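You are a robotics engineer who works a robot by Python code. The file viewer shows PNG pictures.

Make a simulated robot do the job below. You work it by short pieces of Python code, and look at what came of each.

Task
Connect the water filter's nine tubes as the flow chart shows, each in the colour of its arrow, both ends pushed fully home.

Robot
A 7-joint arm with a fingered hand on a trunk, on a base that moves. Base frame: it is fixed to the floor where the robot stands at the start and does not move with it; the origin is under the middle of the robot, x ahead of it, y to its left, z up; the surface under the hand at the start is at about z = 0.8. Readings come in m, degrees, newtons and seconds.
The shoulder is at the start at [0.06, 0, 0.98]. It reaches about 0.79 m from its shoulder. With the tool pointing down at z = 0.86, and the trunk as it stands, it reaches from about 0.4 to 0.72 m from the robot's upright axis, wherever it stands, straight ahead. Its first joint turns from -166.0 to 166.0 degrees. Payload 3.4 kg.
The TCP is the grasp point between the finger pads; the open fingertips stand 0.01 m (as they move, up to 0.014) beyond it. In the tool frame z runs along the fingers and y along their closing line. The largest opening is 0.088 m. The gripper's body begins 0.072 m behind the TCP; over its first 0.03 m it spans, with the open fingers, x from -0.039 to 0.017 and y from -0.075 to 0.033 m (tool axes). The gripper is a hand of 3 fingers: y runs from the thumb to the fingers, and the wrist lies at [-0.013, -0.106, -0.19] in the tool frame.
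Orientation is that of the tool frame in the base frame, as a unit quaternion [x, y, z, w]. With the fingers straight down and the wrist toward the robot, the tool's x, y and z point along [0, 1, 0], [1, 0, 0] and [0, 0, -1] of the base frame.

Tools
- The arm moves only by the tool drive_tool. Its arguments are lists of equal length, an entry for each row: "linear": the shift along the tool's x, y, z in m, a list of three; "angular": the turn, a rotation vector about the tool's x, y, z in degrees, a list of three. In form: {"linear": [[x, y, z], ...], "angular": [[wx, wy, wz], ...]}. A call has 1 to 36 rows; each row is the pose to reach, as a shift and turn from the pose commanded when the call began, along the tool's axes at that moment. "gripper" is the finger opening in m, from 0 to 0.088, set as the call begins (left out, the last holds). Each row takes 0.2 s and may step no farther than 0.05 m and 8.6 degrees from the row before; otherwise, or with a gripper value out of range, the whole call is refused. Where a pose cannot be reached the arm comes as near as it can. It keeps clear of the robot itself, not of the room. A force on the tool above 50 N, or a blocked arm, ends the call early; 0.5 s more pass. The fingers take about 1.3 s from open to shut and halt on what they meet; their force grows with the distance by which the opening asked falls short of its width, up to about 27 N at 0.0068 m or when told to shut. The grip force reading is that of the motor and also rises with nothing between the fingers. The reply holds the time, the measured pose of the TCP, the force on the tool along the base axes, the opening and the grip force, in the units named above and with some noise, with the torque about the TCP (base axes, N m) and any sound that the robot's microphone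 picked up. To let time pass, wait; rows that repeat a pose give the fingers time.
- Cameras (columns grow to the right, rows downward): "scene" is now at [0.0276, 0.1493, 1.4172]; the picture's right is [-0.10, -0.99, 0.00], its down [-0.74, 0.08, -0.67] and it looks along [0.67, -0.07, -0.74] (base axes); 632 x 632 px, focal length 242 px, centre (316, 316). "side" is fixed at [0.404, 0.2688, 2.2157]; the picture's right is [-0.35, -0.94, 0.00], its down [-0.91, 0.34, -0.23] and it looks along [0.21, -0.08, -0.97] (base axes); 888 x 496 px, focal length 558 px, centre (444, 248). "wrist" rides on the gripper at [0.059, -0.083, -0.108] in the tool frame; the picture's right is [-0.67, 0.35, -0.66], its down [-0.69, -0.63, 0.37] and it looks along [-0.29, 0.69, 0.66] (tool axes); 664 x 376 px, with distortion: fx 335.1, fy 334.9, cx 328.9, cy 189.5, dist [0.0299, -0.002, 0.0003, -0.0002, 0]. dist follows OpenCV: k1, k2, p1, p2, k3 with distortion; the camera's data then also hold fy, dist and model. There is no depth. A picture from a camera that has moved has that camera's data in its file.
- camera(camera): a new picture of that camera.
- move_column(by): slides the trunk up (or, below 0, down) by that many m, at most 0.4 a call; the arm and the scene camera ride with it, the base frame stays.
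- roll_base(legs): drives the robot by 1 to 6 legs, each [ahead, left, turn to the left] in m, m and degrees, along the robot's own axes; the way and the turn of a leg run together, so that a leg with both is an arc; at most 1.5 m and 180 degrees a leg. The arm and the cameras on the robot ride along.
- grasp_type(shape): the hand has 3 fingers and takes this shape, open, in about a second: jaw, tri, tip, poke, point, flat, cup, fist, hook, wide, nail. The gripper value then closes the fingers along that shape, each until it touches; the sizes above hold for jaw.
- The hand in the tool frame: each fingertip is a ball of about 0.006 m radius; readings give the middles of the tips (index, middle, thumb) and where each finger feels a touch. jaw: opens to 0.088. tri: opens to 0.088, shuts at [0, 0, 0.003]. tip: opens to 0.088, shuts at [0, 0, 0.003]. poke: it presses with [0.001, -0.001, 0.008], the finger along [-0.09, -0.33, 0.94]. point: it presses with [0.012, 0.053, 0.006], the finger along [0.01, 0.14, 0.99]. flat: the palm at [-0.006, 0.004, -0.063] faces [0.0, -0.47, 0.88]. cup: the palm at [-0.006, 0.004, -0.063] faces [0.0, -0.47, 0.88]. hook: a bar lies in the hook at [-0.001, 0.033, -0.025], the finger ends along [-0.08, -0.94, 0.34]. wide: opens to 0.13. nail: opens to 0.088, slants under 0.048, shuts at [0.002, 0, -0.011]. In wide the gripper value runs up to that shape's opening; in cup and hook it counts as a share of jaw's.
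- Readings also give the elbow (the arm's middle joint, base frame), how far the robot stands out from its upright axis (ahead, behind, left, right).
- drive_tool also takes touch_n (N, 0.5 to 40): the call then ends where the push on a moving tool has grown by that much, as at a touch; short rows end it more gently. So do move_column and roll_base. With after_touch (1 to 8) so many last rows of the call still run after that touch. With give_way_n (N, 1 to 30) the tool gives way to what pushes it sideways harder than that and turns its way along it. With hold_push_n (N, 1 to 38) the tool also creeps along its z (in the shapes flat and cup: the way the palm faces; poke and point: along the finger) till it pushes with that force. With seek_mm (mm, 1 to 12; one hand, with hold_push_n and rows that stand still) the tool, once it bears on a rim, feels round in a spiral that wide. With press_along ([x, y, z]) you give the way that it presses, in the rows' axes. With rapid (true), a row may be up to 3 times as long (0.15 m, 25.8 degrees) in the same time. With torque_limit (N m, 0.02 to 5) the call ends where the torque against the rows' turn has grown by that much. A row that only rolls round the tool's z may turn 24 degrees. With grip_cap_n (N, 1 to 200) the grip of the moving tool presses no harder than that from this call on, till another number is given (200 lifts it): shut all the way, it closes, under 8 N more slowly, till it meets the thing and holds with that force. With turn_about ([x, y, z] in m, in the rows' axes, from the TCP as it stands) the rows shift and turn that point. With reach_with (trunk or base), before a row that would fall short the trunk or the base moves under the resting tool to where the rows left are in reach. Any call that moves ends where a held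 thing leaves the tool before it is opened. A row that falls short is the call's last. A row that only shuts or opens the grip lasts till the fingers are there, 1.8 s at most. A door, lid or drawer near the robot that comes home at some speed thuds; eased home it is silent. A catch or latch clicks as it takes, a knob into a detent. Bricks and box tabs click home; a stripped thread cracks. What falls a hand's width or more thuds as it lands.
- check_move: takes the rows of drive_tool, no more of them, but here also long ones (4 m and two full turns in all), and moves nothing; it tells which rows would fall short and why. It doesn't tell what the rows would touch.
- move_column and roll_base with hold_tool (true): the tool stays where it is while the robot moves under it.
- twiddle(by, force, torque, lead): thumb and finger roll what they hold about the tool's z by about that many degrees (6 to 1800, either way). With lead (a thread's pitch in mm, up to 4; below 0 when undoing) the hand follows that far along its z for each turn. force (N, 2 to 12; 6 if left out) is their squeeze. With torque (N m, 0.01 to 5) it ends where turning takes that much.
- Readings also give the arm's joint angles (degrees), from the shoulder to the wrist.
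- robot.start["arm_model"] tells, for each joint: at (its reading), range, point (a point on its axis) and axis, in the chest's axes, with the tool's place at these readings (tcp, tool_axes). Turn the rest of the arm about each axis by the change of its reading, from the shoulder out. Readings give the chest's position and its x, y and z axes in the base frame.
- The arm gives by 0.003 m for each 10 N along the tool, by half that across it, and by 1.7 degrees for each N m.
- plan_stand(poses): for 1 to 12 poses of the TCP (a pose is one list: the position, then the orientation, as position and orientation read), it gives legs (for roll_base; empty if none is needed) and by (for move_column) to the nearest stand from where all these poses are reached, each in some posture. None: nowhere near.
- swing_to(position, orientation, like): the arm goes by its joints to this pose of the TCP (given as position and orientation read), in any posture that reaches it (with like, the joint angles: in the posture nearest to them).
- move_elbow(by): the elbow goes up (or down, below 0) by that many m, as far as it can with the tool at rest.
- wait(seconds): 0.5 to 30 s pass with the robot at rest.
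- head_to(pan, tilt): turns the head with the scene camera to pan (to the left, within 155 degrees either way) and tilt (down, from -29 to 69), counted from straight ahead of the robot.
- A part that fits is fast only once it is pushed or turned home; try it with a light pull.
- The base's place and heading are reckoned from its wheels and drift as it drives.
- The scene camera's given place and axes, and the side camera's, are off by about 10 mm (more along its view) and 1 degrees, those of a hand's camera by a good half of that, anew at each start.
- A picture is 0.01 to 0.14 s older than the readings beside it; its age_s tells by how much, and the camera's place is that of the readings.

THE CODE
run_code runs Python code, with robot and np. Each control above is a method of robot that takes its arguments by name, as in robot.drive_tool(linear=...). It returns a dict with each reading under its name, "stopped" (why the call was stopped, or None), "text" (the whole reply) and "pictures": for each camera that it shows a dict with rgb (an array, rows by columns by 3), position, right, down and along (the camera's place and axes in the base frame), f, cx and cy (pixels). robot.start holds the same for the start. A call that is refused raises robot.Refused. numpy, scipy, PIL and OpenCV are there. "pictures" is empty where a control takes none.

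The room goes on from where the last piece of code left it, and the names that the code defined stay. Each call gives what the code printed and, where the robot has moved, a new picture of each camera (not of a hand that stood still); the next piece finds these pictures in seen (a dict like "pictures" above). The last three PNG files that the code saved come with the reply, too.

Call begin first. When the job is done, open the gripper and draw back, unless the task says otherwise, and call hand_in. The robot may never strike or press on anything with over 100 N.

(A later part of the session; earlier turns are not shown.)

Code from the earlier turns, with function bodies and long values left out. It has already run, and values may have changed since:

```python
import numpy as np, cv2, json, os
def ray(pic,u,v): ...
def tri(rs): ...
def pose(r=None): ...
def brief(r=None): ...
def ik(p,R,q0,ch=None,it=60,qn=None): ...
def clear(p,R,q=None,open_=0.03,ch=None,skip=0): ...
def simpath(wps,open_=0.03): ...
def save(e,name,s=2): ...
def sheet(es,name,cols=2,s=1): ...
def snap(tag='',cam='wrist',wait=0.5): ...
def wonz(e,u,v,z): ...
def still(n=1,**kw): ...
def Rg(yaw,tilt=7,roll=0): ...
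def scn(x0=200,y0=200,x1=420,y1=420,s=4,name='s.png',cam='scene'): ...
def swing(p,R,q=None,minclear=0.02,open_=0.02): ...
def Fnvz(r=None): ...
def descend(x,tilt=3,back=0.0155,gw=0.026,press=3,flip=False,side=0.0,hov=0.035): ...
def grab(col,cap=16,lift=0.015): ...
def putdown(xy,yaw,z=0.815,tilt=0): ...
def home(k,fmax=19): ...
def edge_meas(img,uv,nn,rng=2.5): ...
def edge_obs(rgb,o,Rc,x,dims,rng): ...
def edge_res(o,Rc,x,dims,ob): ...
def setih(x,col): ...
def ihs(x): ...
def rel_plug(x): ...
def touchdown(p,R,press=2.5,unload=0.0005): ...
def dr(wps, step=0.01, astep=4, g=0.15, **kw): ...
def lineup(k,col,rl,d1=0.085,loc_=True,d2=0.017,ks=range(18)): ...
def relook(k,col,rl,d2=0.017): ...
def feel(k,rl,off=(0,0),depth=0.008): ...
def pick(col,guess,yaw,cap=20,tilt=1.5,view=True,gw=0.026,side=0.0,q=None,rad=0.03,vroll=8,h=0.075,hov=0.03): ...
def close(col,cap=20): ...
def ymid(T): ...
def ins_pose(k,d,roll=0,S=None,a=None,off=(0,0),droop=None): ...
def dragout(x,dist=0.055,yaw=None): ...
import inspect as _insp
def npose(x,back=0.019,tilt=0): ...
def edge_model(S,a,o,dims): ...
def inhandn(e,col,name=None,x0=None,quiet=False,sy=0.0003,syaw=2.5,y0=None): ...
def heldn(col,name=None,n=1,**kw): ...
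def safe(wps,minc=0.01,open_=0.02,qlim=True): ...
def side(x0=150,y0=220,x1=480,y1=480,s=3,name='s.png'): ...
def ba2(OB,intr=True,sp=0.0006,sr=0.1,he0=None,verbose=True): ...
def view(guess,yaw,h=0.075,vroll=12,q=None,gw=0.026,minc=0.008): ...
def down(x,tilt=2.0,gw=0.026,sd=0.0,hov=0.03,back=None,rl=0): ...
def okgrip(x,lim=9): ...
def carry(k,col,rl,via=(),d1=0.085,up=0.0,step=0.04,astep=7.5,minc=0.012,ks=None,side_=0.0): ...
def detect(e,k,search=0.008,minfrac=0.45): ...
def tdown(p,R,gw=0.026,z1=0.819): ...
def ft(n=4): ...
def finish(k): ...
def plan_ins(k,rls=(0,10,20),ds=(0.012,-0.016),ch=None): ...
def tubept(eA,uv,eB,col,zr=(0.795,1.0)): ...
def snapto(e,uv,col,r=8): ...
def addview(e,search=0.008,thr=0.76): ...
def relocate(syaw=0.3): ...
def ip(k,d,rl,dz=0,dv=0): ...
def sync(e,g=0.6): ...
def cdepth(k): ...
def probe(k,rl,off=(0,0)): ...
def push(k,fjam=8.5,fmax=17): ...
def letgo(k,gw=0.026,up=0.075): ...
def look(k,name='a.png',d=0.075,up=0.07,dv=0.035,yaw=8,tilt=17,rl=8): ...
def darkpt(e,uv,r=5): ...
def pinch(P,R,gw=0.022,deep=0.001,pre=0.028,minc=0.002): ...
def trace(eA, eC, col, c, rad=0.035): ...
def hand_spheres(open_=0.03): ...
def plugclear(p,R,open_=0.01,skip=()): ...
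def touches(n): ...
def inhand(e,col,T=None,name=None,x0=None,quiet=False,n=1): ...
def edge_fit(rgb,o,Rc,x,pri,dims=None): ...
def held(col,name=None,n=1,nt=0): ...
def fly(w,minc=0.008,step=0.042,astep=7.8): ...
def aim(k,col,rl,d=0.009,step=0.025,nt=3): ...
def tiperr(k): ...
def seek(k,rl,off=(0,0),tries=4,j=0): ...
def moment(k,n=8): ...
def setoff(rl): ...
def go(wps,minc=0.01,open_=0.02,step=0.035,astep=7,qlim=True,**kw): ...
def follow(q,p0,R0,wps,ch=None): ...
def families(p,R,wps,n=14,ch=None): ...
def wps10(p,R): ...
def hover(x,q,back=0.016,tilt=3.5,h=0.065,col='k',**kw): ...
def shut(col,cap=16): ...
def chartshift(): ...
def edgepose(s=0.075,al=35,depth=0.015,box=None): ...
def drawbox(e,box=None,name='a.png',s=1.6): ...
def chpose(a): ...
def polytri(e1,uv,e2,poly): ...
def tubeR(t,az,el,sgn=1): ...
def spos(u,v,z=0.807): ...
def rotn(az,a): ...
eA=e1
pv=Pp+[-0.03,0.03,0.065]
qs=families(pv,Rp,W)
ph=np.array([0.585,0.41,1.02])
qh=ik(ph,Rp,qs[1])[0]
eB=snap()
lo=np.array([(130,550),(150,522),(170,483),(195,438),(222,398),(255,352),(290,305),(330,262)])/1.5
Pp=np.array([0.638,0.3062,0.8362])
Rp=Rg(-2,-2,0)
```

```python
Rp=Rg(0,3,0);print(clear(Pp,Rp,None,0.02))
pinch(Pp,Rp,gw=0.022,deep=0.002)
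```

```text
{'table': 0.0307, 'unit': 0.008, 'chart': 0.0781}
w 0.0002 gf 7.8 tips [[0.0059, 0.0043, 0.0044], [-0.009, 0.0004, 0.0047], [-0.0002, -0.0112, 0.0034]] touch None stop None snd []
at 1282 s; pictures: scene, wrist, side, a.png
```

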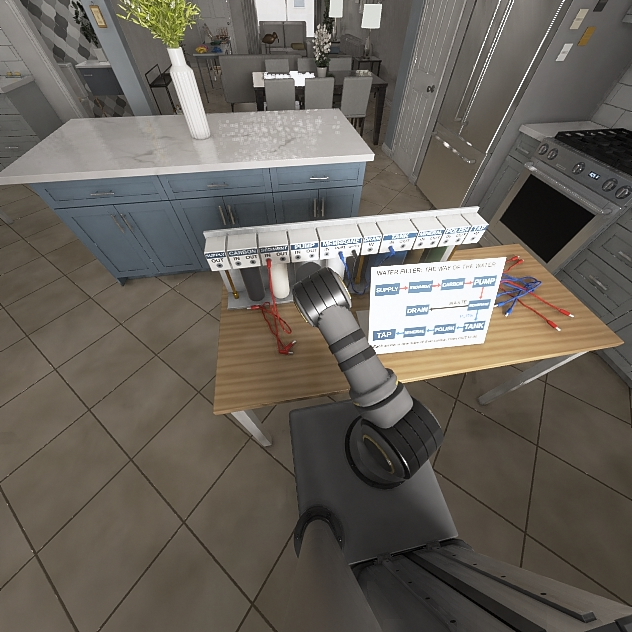

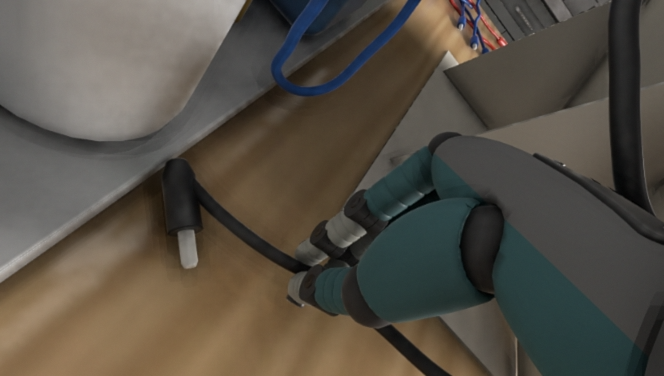

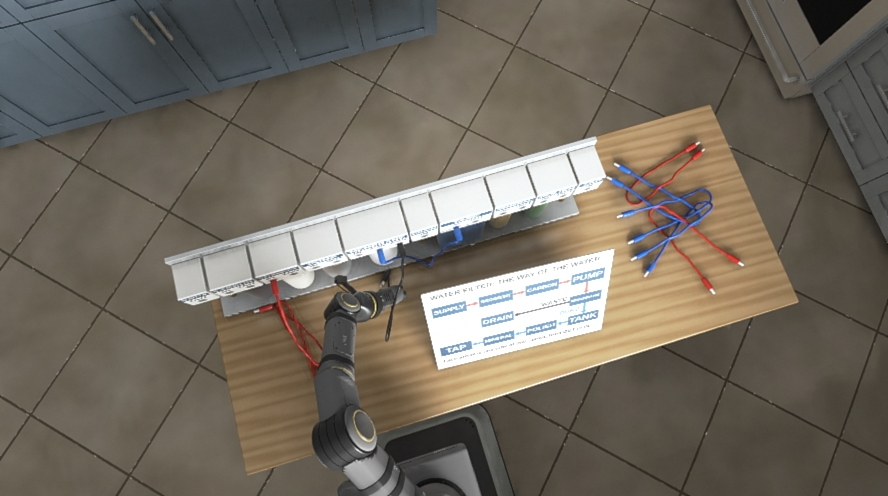

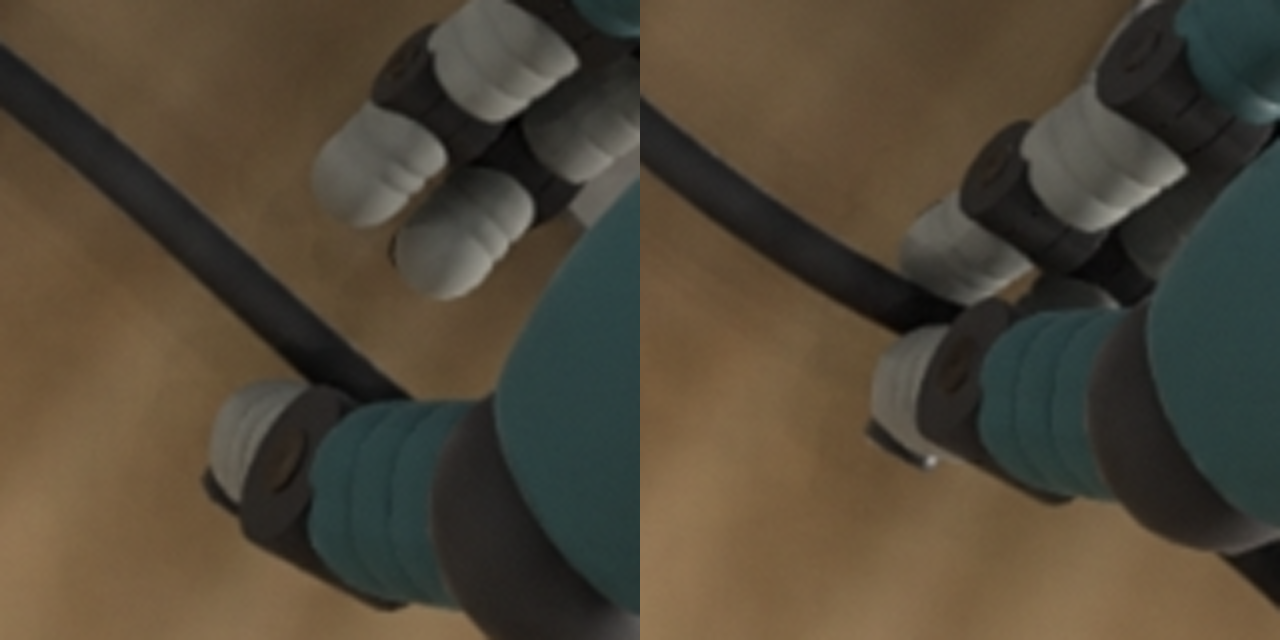

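```python
W=[((0.625,0.325,0.875),Rg(8,4,4)),((0.615,0.39,0.89),Rg(50,2,15)),((0.615,0.405,0.89),Rg(98,0,20))]
go(W,minc=0.005,open_=0.01,step=0.02,astep=5);e=snap(wait=0.8);save(e,'a.png',1.5);side(280,200,500,400,4);brief()
```

```text
t 1287.7 p [0.6129 0.4063 0.8925] x [-0.138  0.99   0.006] z [-0.339 -0.042 -0.94 ] F [0.0, -0.2, -0.4] w 0.0002 gf 7.8 q [11.6, 38.4, 21.9, 97.5, -22.1, 30.6, 10.5] stop None
at 1288 s; pictures: scene, wrist, side, a.png, s.png
```

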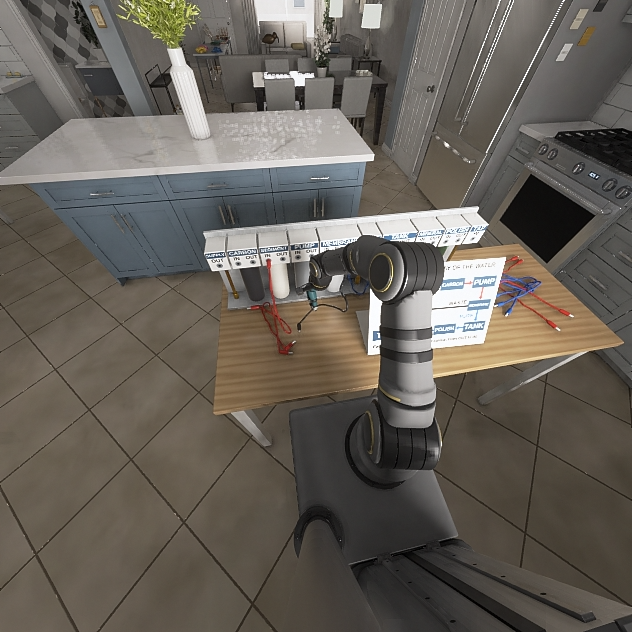

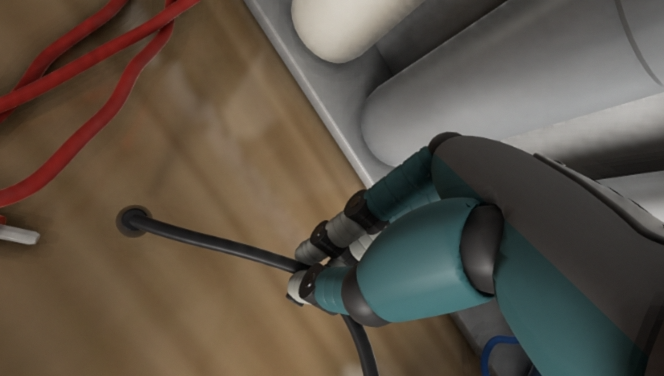

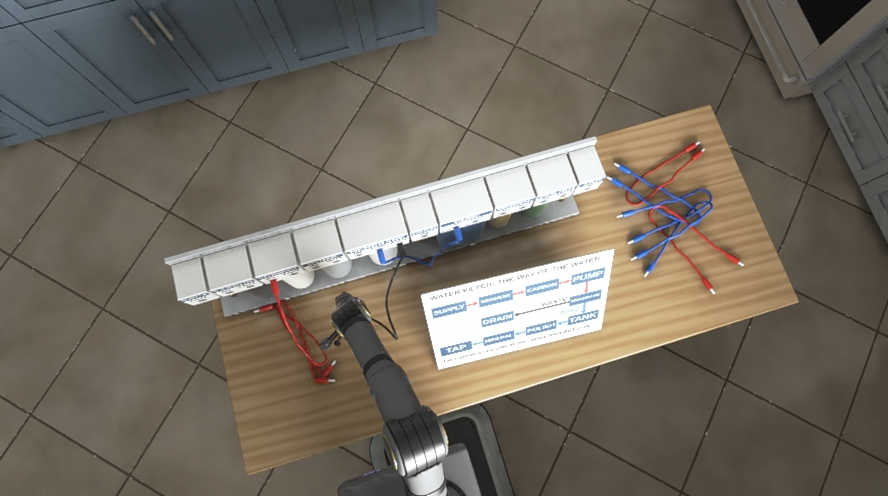

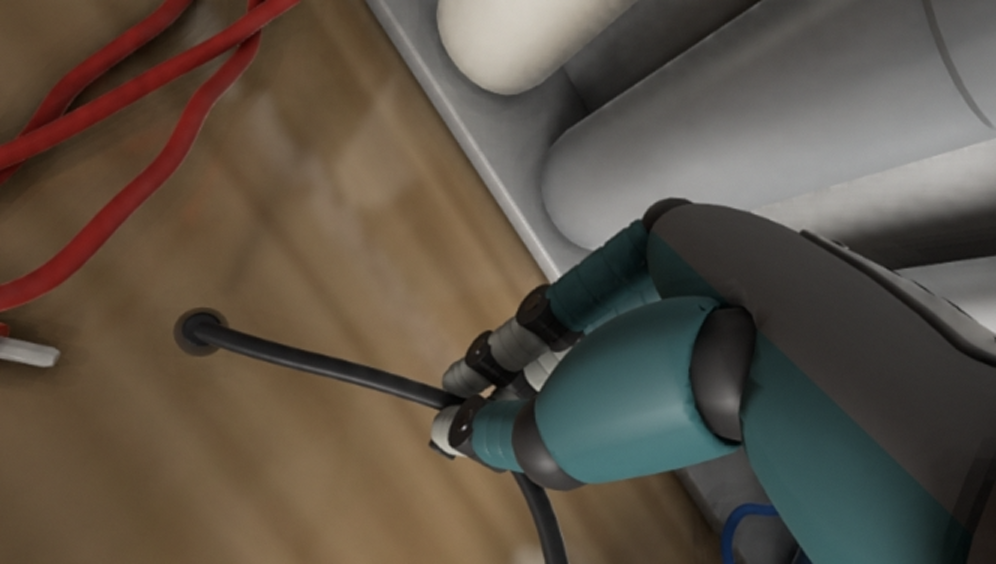

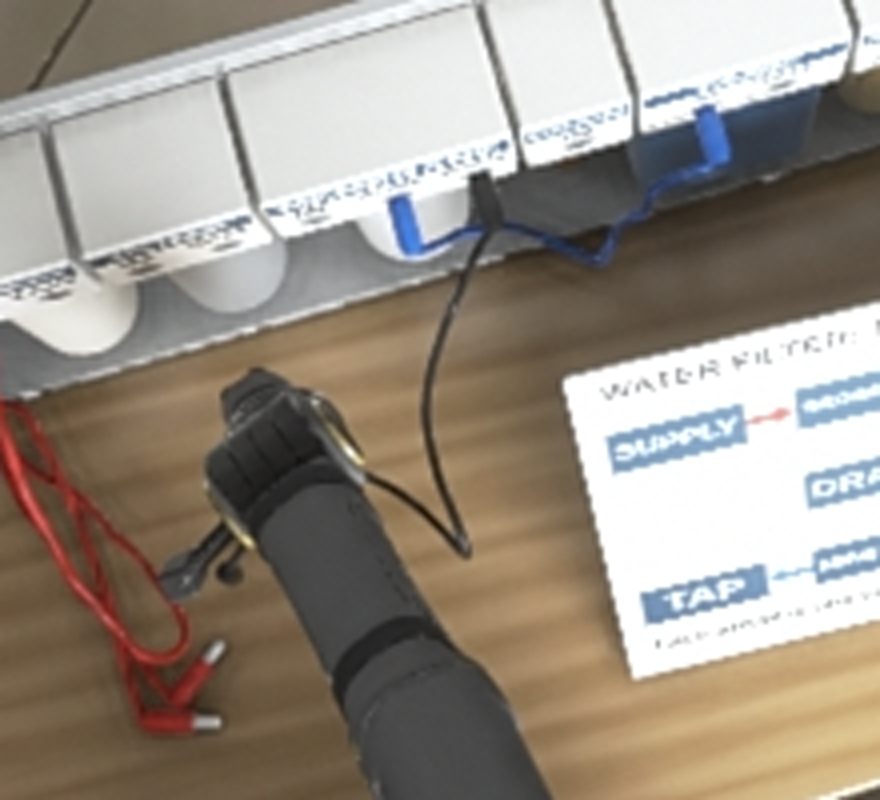

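```python
es=scn(270,230,400,350,7,'a.png');sp=robot.camera(camera='side')['pictures']['side']
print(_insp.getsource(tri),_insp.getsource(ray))
def tri2(a,b):
    o,d=a;o2,d2=b;s=np.linalg.lstsq(np.c_[d,-d2],o2-o,rcond=None)[0];return ((o+s[0]*d+o2+s[1]*d2)/2).round(3),round(np.linalg.norm(o+s[0]*d-o2-s[1]*d2),4)
print(tri2(ray(sp,396,338),ray(es['pic'],345,311)))
```

```text
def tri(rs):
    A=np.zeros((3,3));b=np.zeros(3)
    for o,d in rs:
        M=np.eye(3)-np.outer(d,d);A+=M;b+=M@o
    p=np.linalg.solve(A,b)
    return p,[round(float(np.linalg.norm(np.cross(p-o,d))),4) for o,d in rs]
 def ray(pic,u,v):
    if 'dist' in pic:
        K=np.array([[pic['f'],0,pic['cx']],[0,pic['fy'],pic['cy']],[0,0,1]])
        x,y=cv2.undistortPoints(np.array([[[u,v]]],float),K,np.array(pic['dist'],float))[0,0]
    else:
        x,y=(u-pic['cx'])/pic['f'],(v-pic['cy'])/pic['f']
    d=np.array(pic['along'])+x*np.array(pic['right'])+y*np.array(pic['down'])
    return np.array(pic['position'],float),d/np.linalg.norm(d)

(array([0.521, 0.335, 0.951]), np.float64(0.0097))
at 1288 s; pictures: a.png
```

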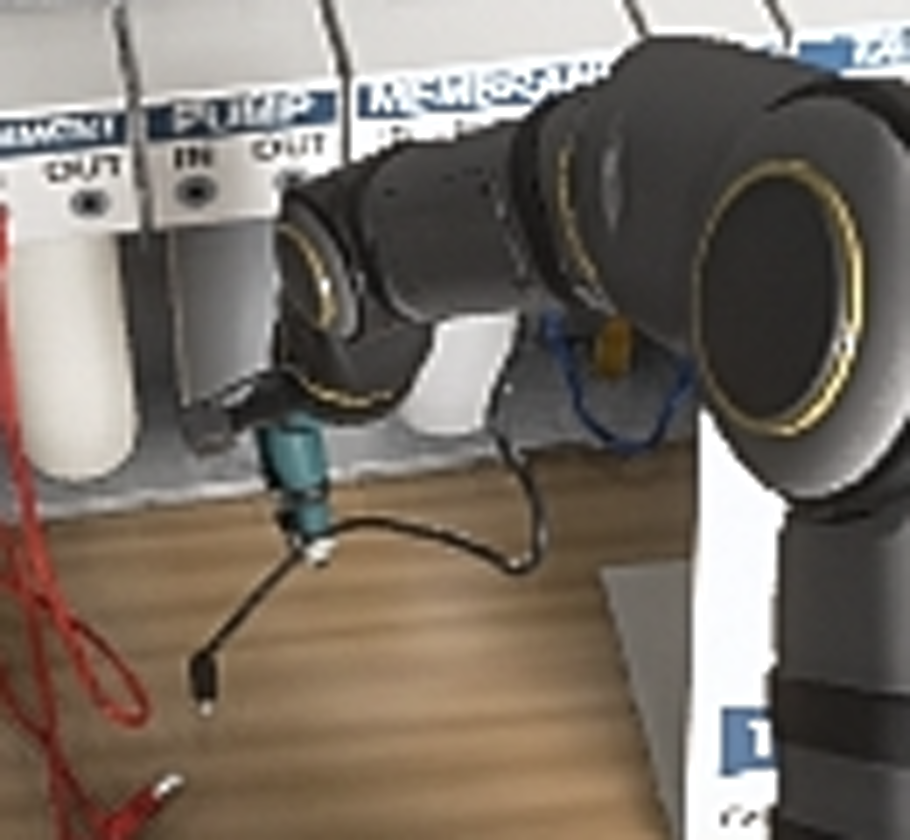

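```python
W=[((0.585,0.41,0.885),Rg(135,22,22))];print(simpath(W,0.01))
go(W,minc=0.005,open_=0.01,step=0.02,astep=5);e=snap(wait=0.8);side(280,200,500,400,4);es=scn(270,230,400,350,7,'a.png');brief()
```

```text
({'table': 0.0732, 'unit': 0.0403, 'chart': 0.0237}, 0.0, array([ 32.,  55.,  43.,  85., -13.,  52., -31.]), 49.9)
t 1290.8 p [0.5857 0.4106 0.8854] x [-0.556  0.755  0.347] z [-0.512  0.018 -0.859] F [0.0, -0.2, -0.8] w 0.0002 gf 7.7 q [30.8, 55.6, 42.3, 84.5, -12.4, 52.5, -31.5] stop None
at 1291 s; pictures: scene, wrist, side, s.png, a.png
```

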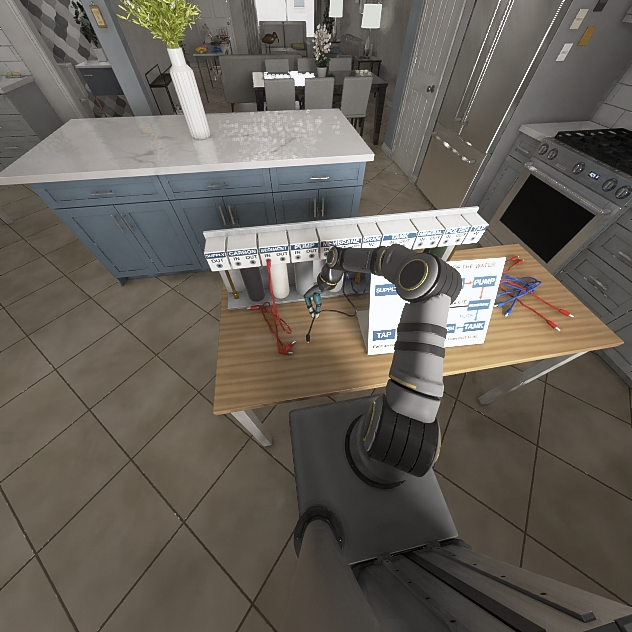

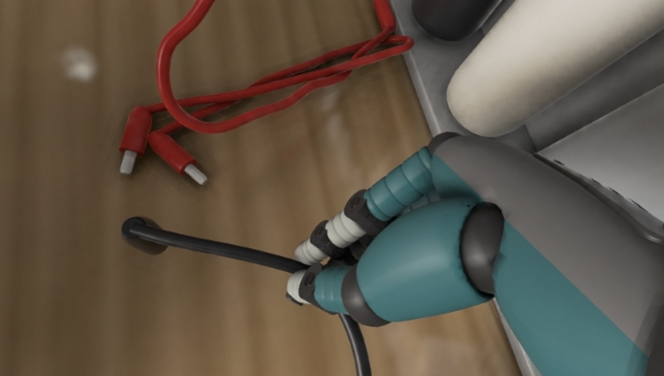

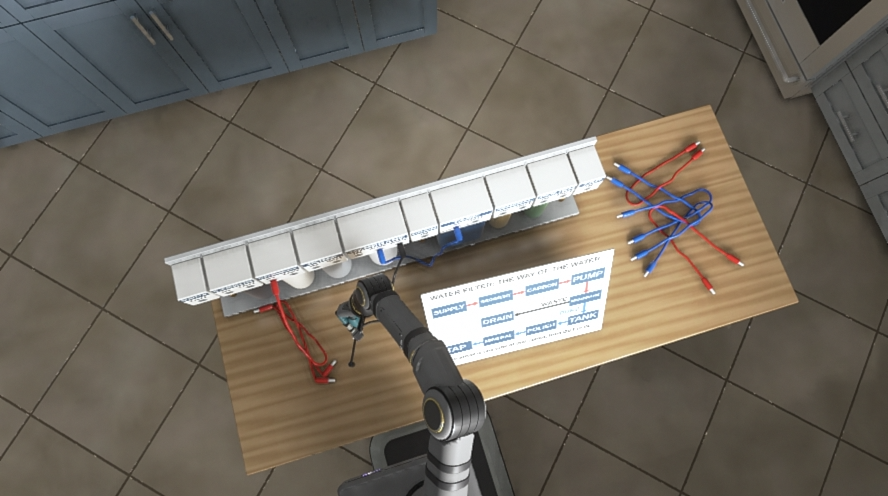

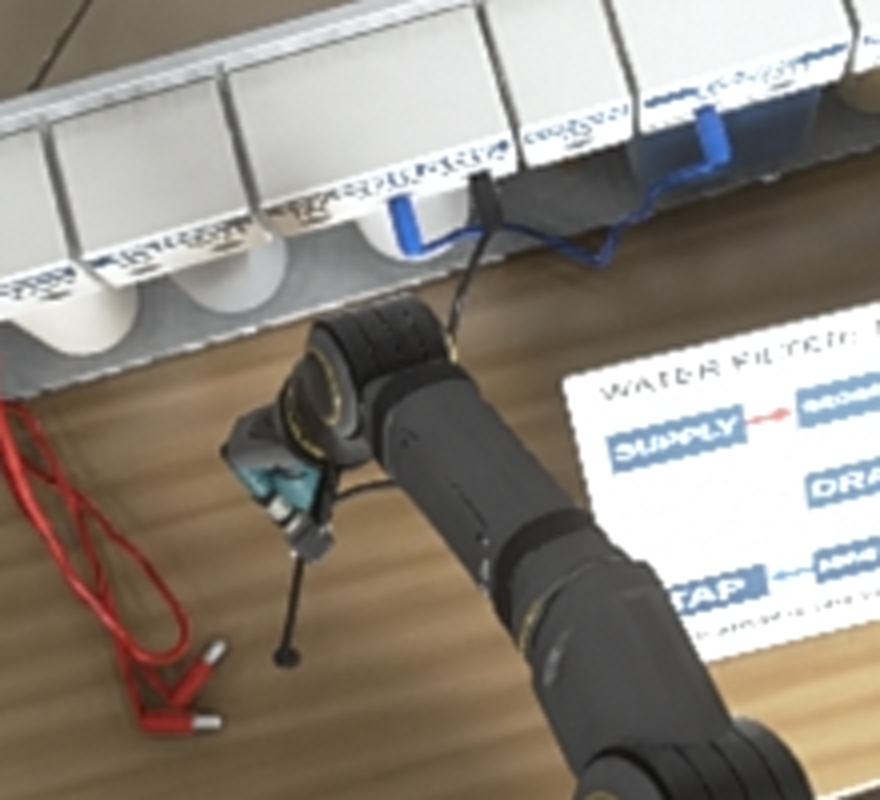

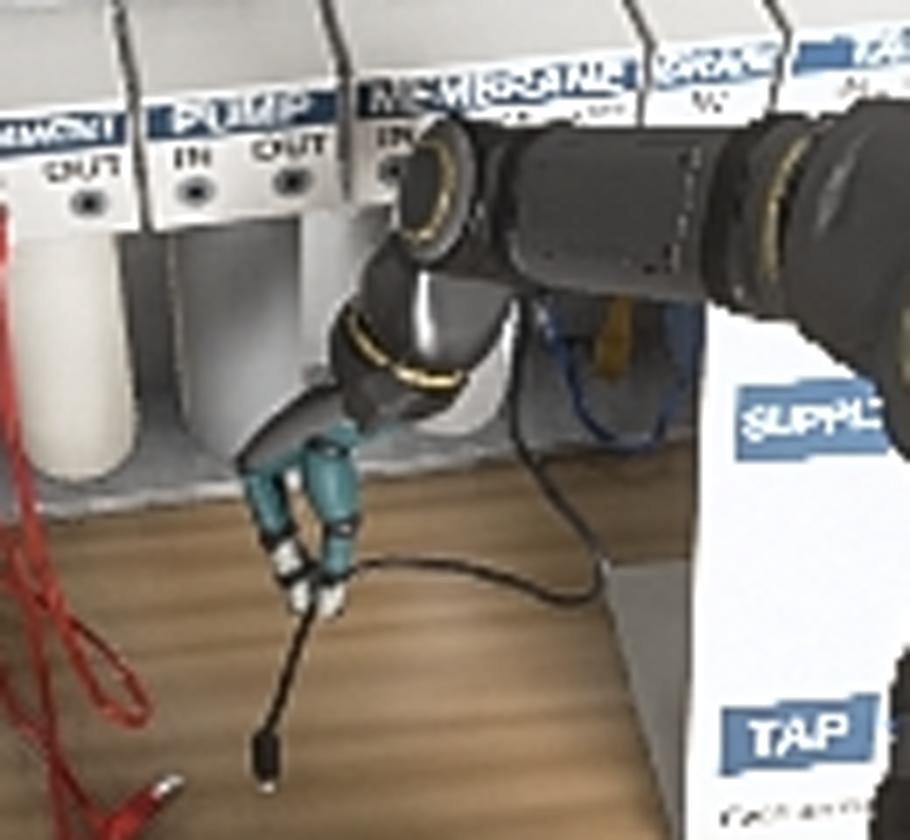

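```python
W=[((0.595,0.42,0.845),Rg(132,18,20)),((0.615,0.39,0.828),Rg(128,10,20)),((0.635,0.355,0.818),Rg(122,5,20))]
for w in W: print(clear(np.array(w[0]),w[1],None,0.01),plugclear(np.array(w[0]),w[1],0.01))
print(simpath(W,0.01))
go(W,minc=0.003,open_=0.01,step=0.01,astep=4);e=snap(wait=0.8);save(e,'s.png',1.5);es=scn(270,230,400,350,7,'a.png');brief()
```

```text
{'table': 0.0339, 'unit': 0.0467, 'chart': 0.0423} {8: 0.0209}
{'table': 0.018, 'unit': 0.0348, 'chart': 0.0345} {8: 0.0132}
{'table': 0.0087, 'unit': 0.0169, 'chart': 0.0198} {8: -0.0007, 9: 0.0203}
({'table': 0.0087, 'unit': 0.0169, 'chart': 0.0011}, 0.0, array([ 25.,  59.,  31.,  82., -21.,  34., -27.]), 58.8)
UNSAFE ({'table': 0.0087, 'unit': 0.0169, 'chart': 0.0011}, 0.0, array([ 25.,  59.,  31.,  82., -21.,  34., -27.]), 58.8)
Traceback (most recent call last):
  File "code231", line 4, in <module>
    go(W,minc=0.003,open_=0.01,step=0.01,astep=4);e=snap(wait=0.8);save(e,'s.png',1.5);es=scn(270,230,400,350,7,'a.png');brief()
    ~~^^^^^^^^^^^^^^^^^^^^^^^^^^^^^^^^^^^^^^^^^^^
  File "code177", line 2, in go
    safe(wps,minc,open_,qlim);r=move(wps,step=step,astep=astep,verbose=False,**kw);assert not r['stopped'],r['stopped'];return r
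    ~~~~^^^^^^^^^^^^^^^^^^^^^
  File "code100", line 5, in safe
    assert ok
           ^^
AssertionError
at 1291 s; pictures: none, as the robot has not moved
```

```python
W=[((0.585,0.43,0.845),Rg(128,14,20)),((0.605,0.40,0.828),Rg(120,8,20)),((0.622,0.372,0.818),Rg(112,3,20))]
for w in W: print(clear(np.array(w[0]),w[1],None,0.01),plugclear(np.array(w[0]),w[1],0.01))
print(simpath(W,0.01))
go(W,minc=0.006,open_=0.01,step=0.01,astep=4);e=snap(wait=0.8);save(e,'s.png',1.5);es=scn(270,230,400,350,7,'a.png');brief()
```

```text
{'table': 0.0345, 'unit': 0.0634, 'chart': 0.058} {}
{'table': 0.0183, 'unit': 0.0469, 'chart': 0.0457} {}
{'table': 0.009, 'unit': 0.0317, 'chart': 0.0366} {8: 0.0295}
({'table': 0.009, 'unit': 0.0317, 'chart': 0.028}, 0.0, array([ 20.,  53.,  25.,  91., -20.,  27., -13.]), 52.9)
t 1295.0 p [0.6224 0.3725 0.8171] x [-0.356  0.933  0.046] z [-0.335 -0.082 -0.939] F [0.4, -0.2, -0.3] w 0.0002 gf 8.0 q [18.9, 53.3, 24.2, 90.3, -19.8, 26.4, -12.9] stop None
at 1295 s; pictures: scene, wrist, side, s.png, a.png
```

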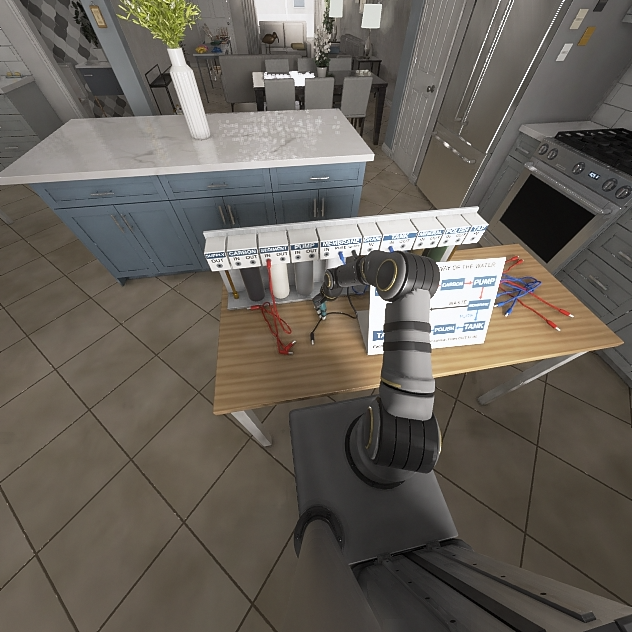

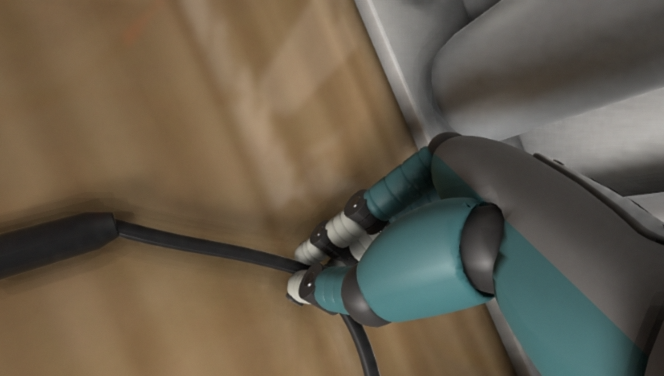

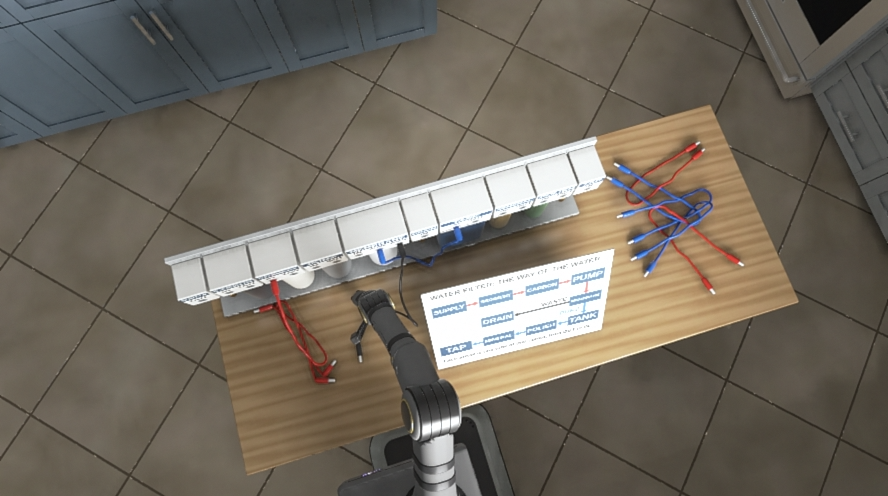

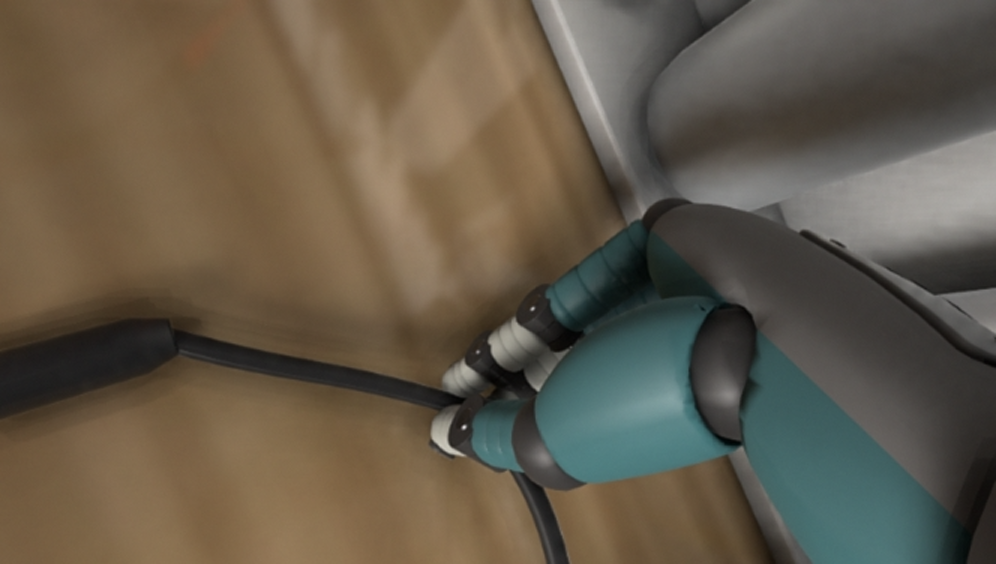

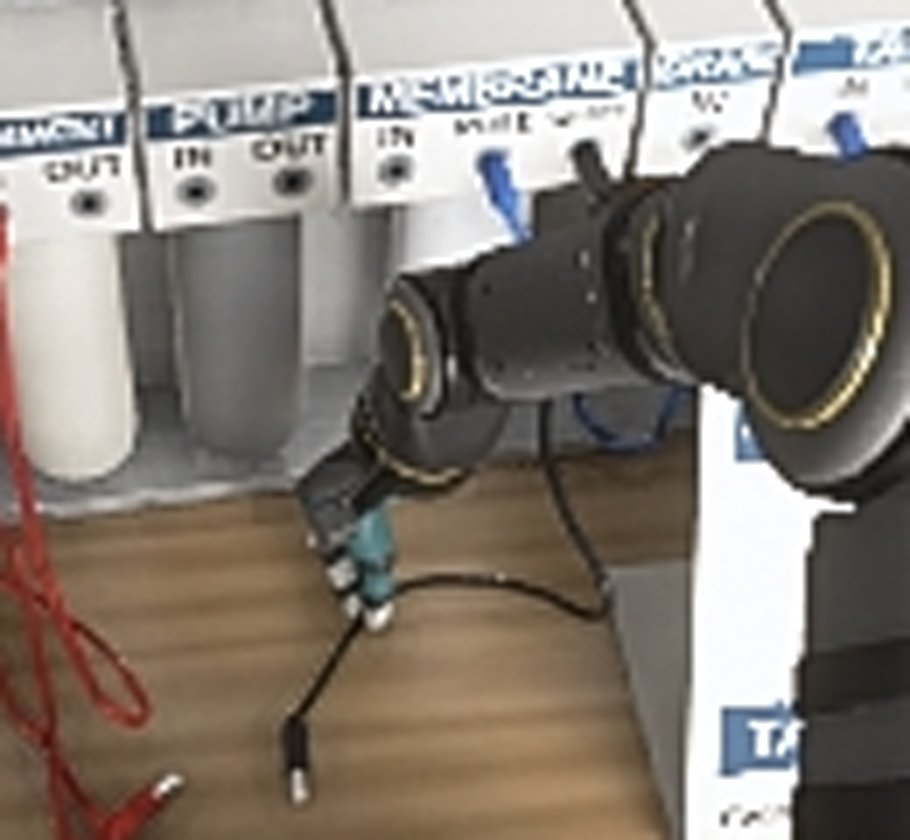

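```python
W=[((0.61,0.38,0.875),Rg(112,10,20)),((0.565,0.415,0.875),Rg(112,14,20)),((0.56,0.41,0.845),Rg(112,12,20)),((0.565,0.38,0.828),Rg(108,8,20)),((0.568,0.355,0.818),Rg(105,3,20))]
print(simpath(W,0.01))
go(W,minc=0.006,open_=0.01,step=0.012,astep=4);e=snap(wait=0.8);save(e,'s.png',1.5);es=scn(270,230,400,350,7,'a.png');brief()
```

```text
({'table': 0.009, 'unit': 0.0343, 'chart': 0.0218}, 0.0, array([ 21.,  44.,  21., 107., -17.,  17.,  -8.]), 39.6)
t 1300.1 p [0.5693 0.3527 0.8195] x [-0.246  0.968  0.051] z [-0.342 -0.037 -0.939] F [0.3, -0.6, 0.6] w 0.0002 gf 8.2 q [22.8, 44.1, 22.3, 106.6, -18.6, 17.8, -8.0] stop None
at 1300 s; pictures: scene, wrist, side, s.png, a.png
```

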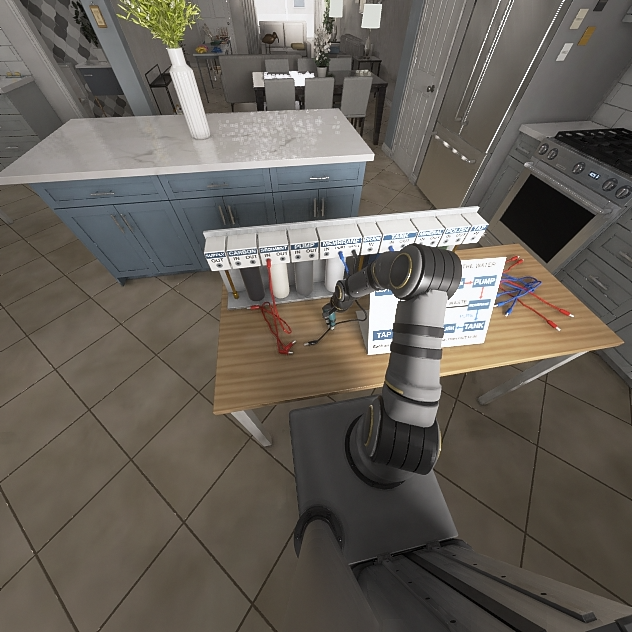

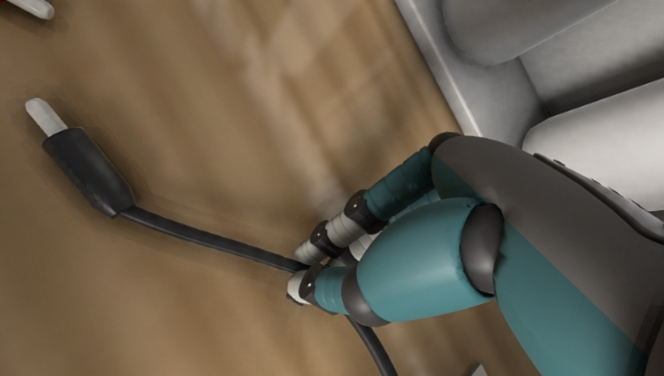

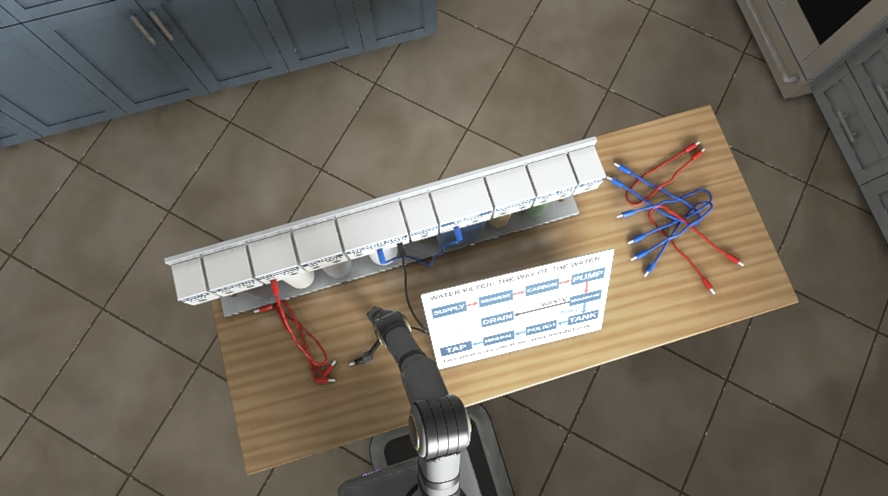

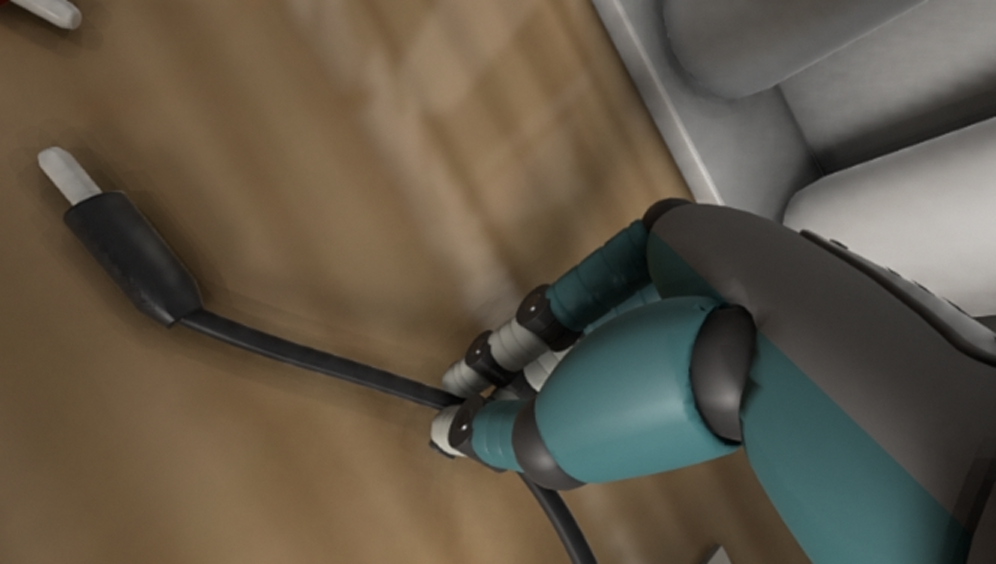

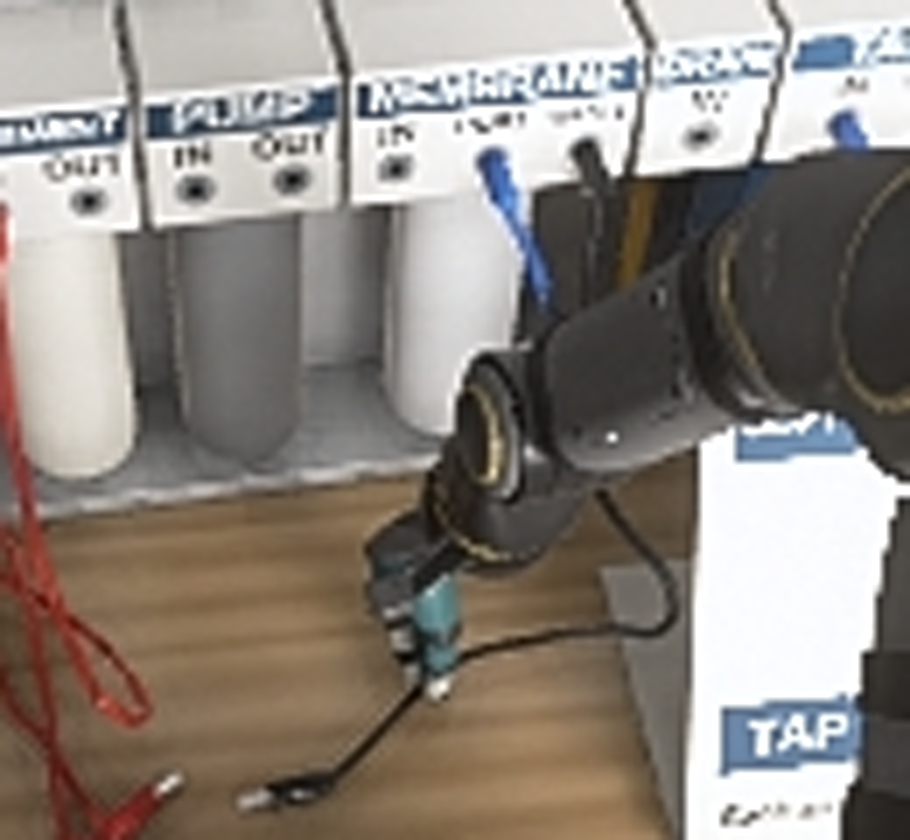

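```python
still(3,gripper=0.02);e=snap(wait=0.5);still(2,gripper=0.035);p1,R1=pose();go((p1+[0,0,0.06],R1),minc=0.002,open_=0.035,step=0.012);e2=snap(wait=0.8);sheet([e,e2],'s.png',1,1.3);es=scn(270,230,400,350,7,'a.png')
```

```text
at 1306 s; pictures: scene, wrist, side, s.png, a.png
```

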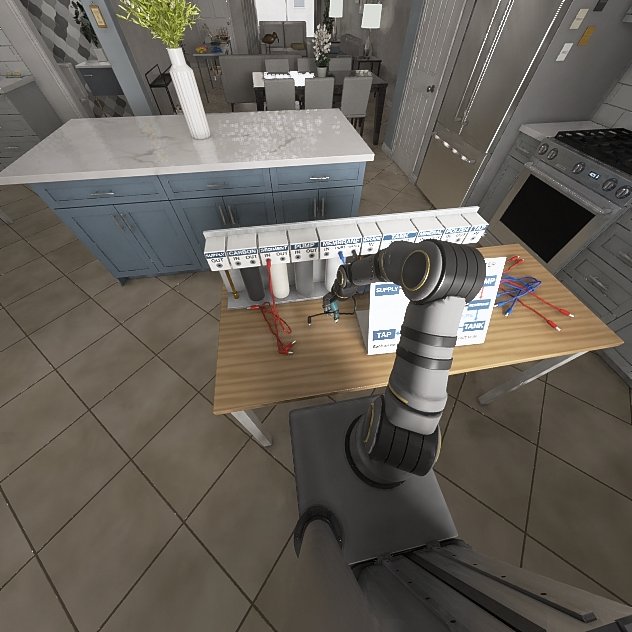

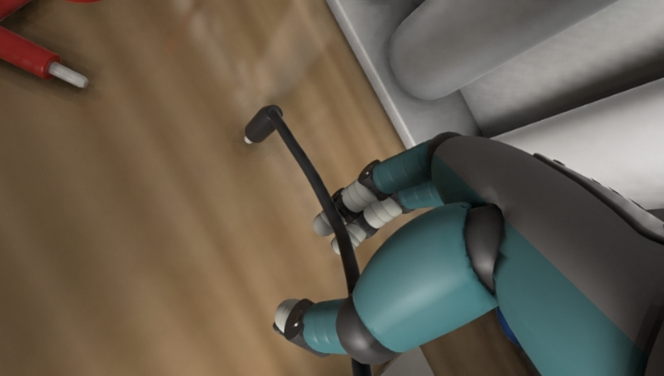

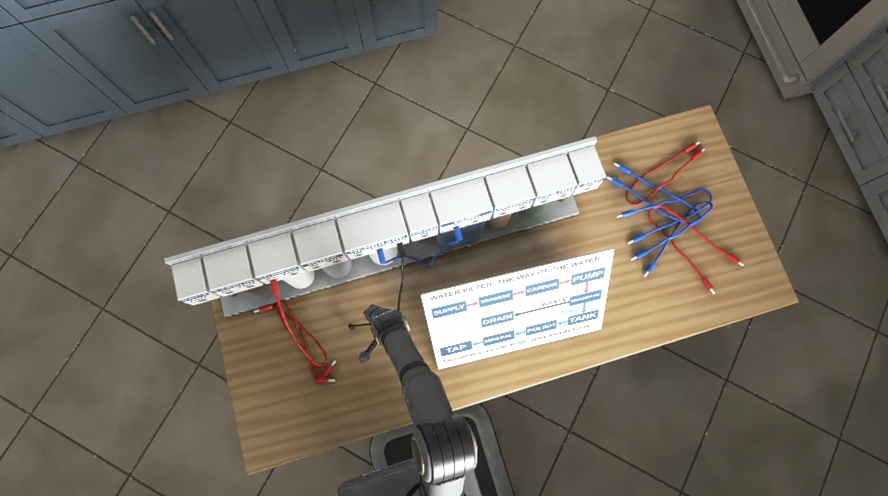

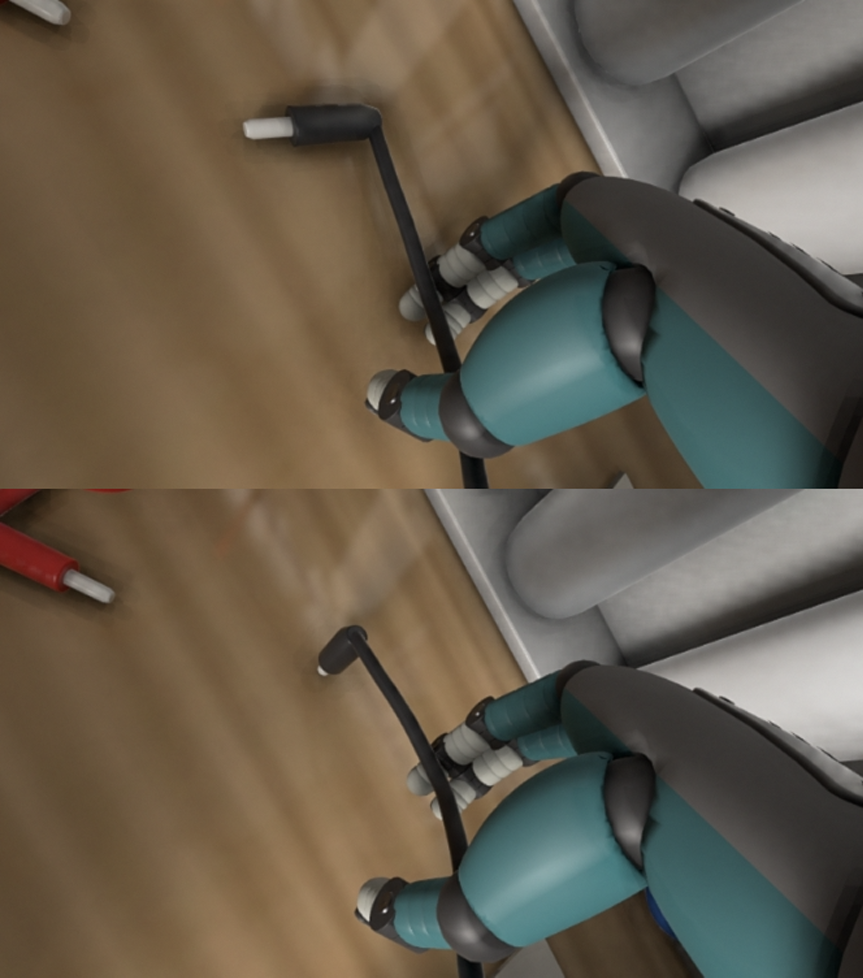

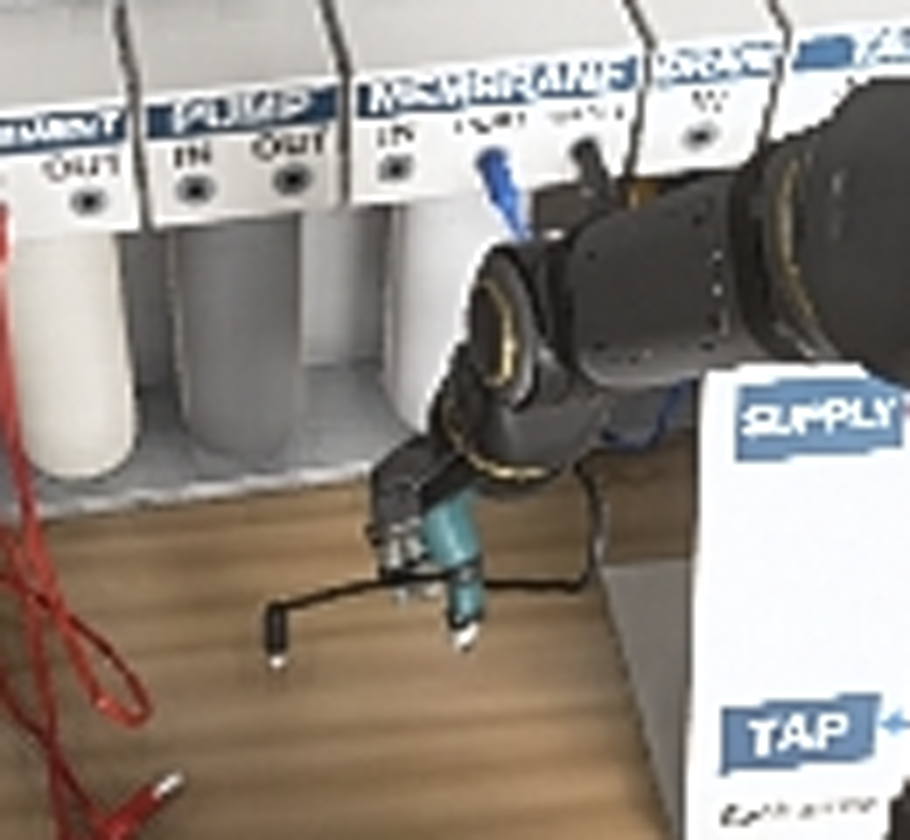

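```python
W=[((0.555,0.36,0.83),Rg(100,2,15)),((0.555,0.36,0.8165),Rg(100,2,12))];print(simpath(W,0.035))
go(W,minc=0.002,open_=0.035,step=0.01,astep=4,qlim=False);e=snap(wait=0.5)
W=[((0.585,0.36,0.8165),Rg(95,2,12))];go(W,minc=0.002,open_=0.035,step=0.004,astep=4,qlim=False);e2=snap(wait=0.8);sheet([e,e2],'s.png',1,1.3);es=scn(270,230,400,350,7,'a.png');brief()
```

```text
({'table': 0.0064, 'unit': 0.0967, 'chart': 0.0399}, 0.0, array([ 19.,  39.,  17., 118., -19.,   1.,  -1.]), 28.8)
t 1310.9 p [0.5855 0.3596 0.8157] x [-0.08   0.996  0.033] z [-0.21   0.015 -0.978] F [-0.7, -0.2, -0.4] w 0.0346 gf 0.1 q [12.9, 41.9, 12.4, 110.7, -14.4, 4.3, 1.7] stop None
at 1311 s; pictures: scene, wrist, side, s.png, a.png
```

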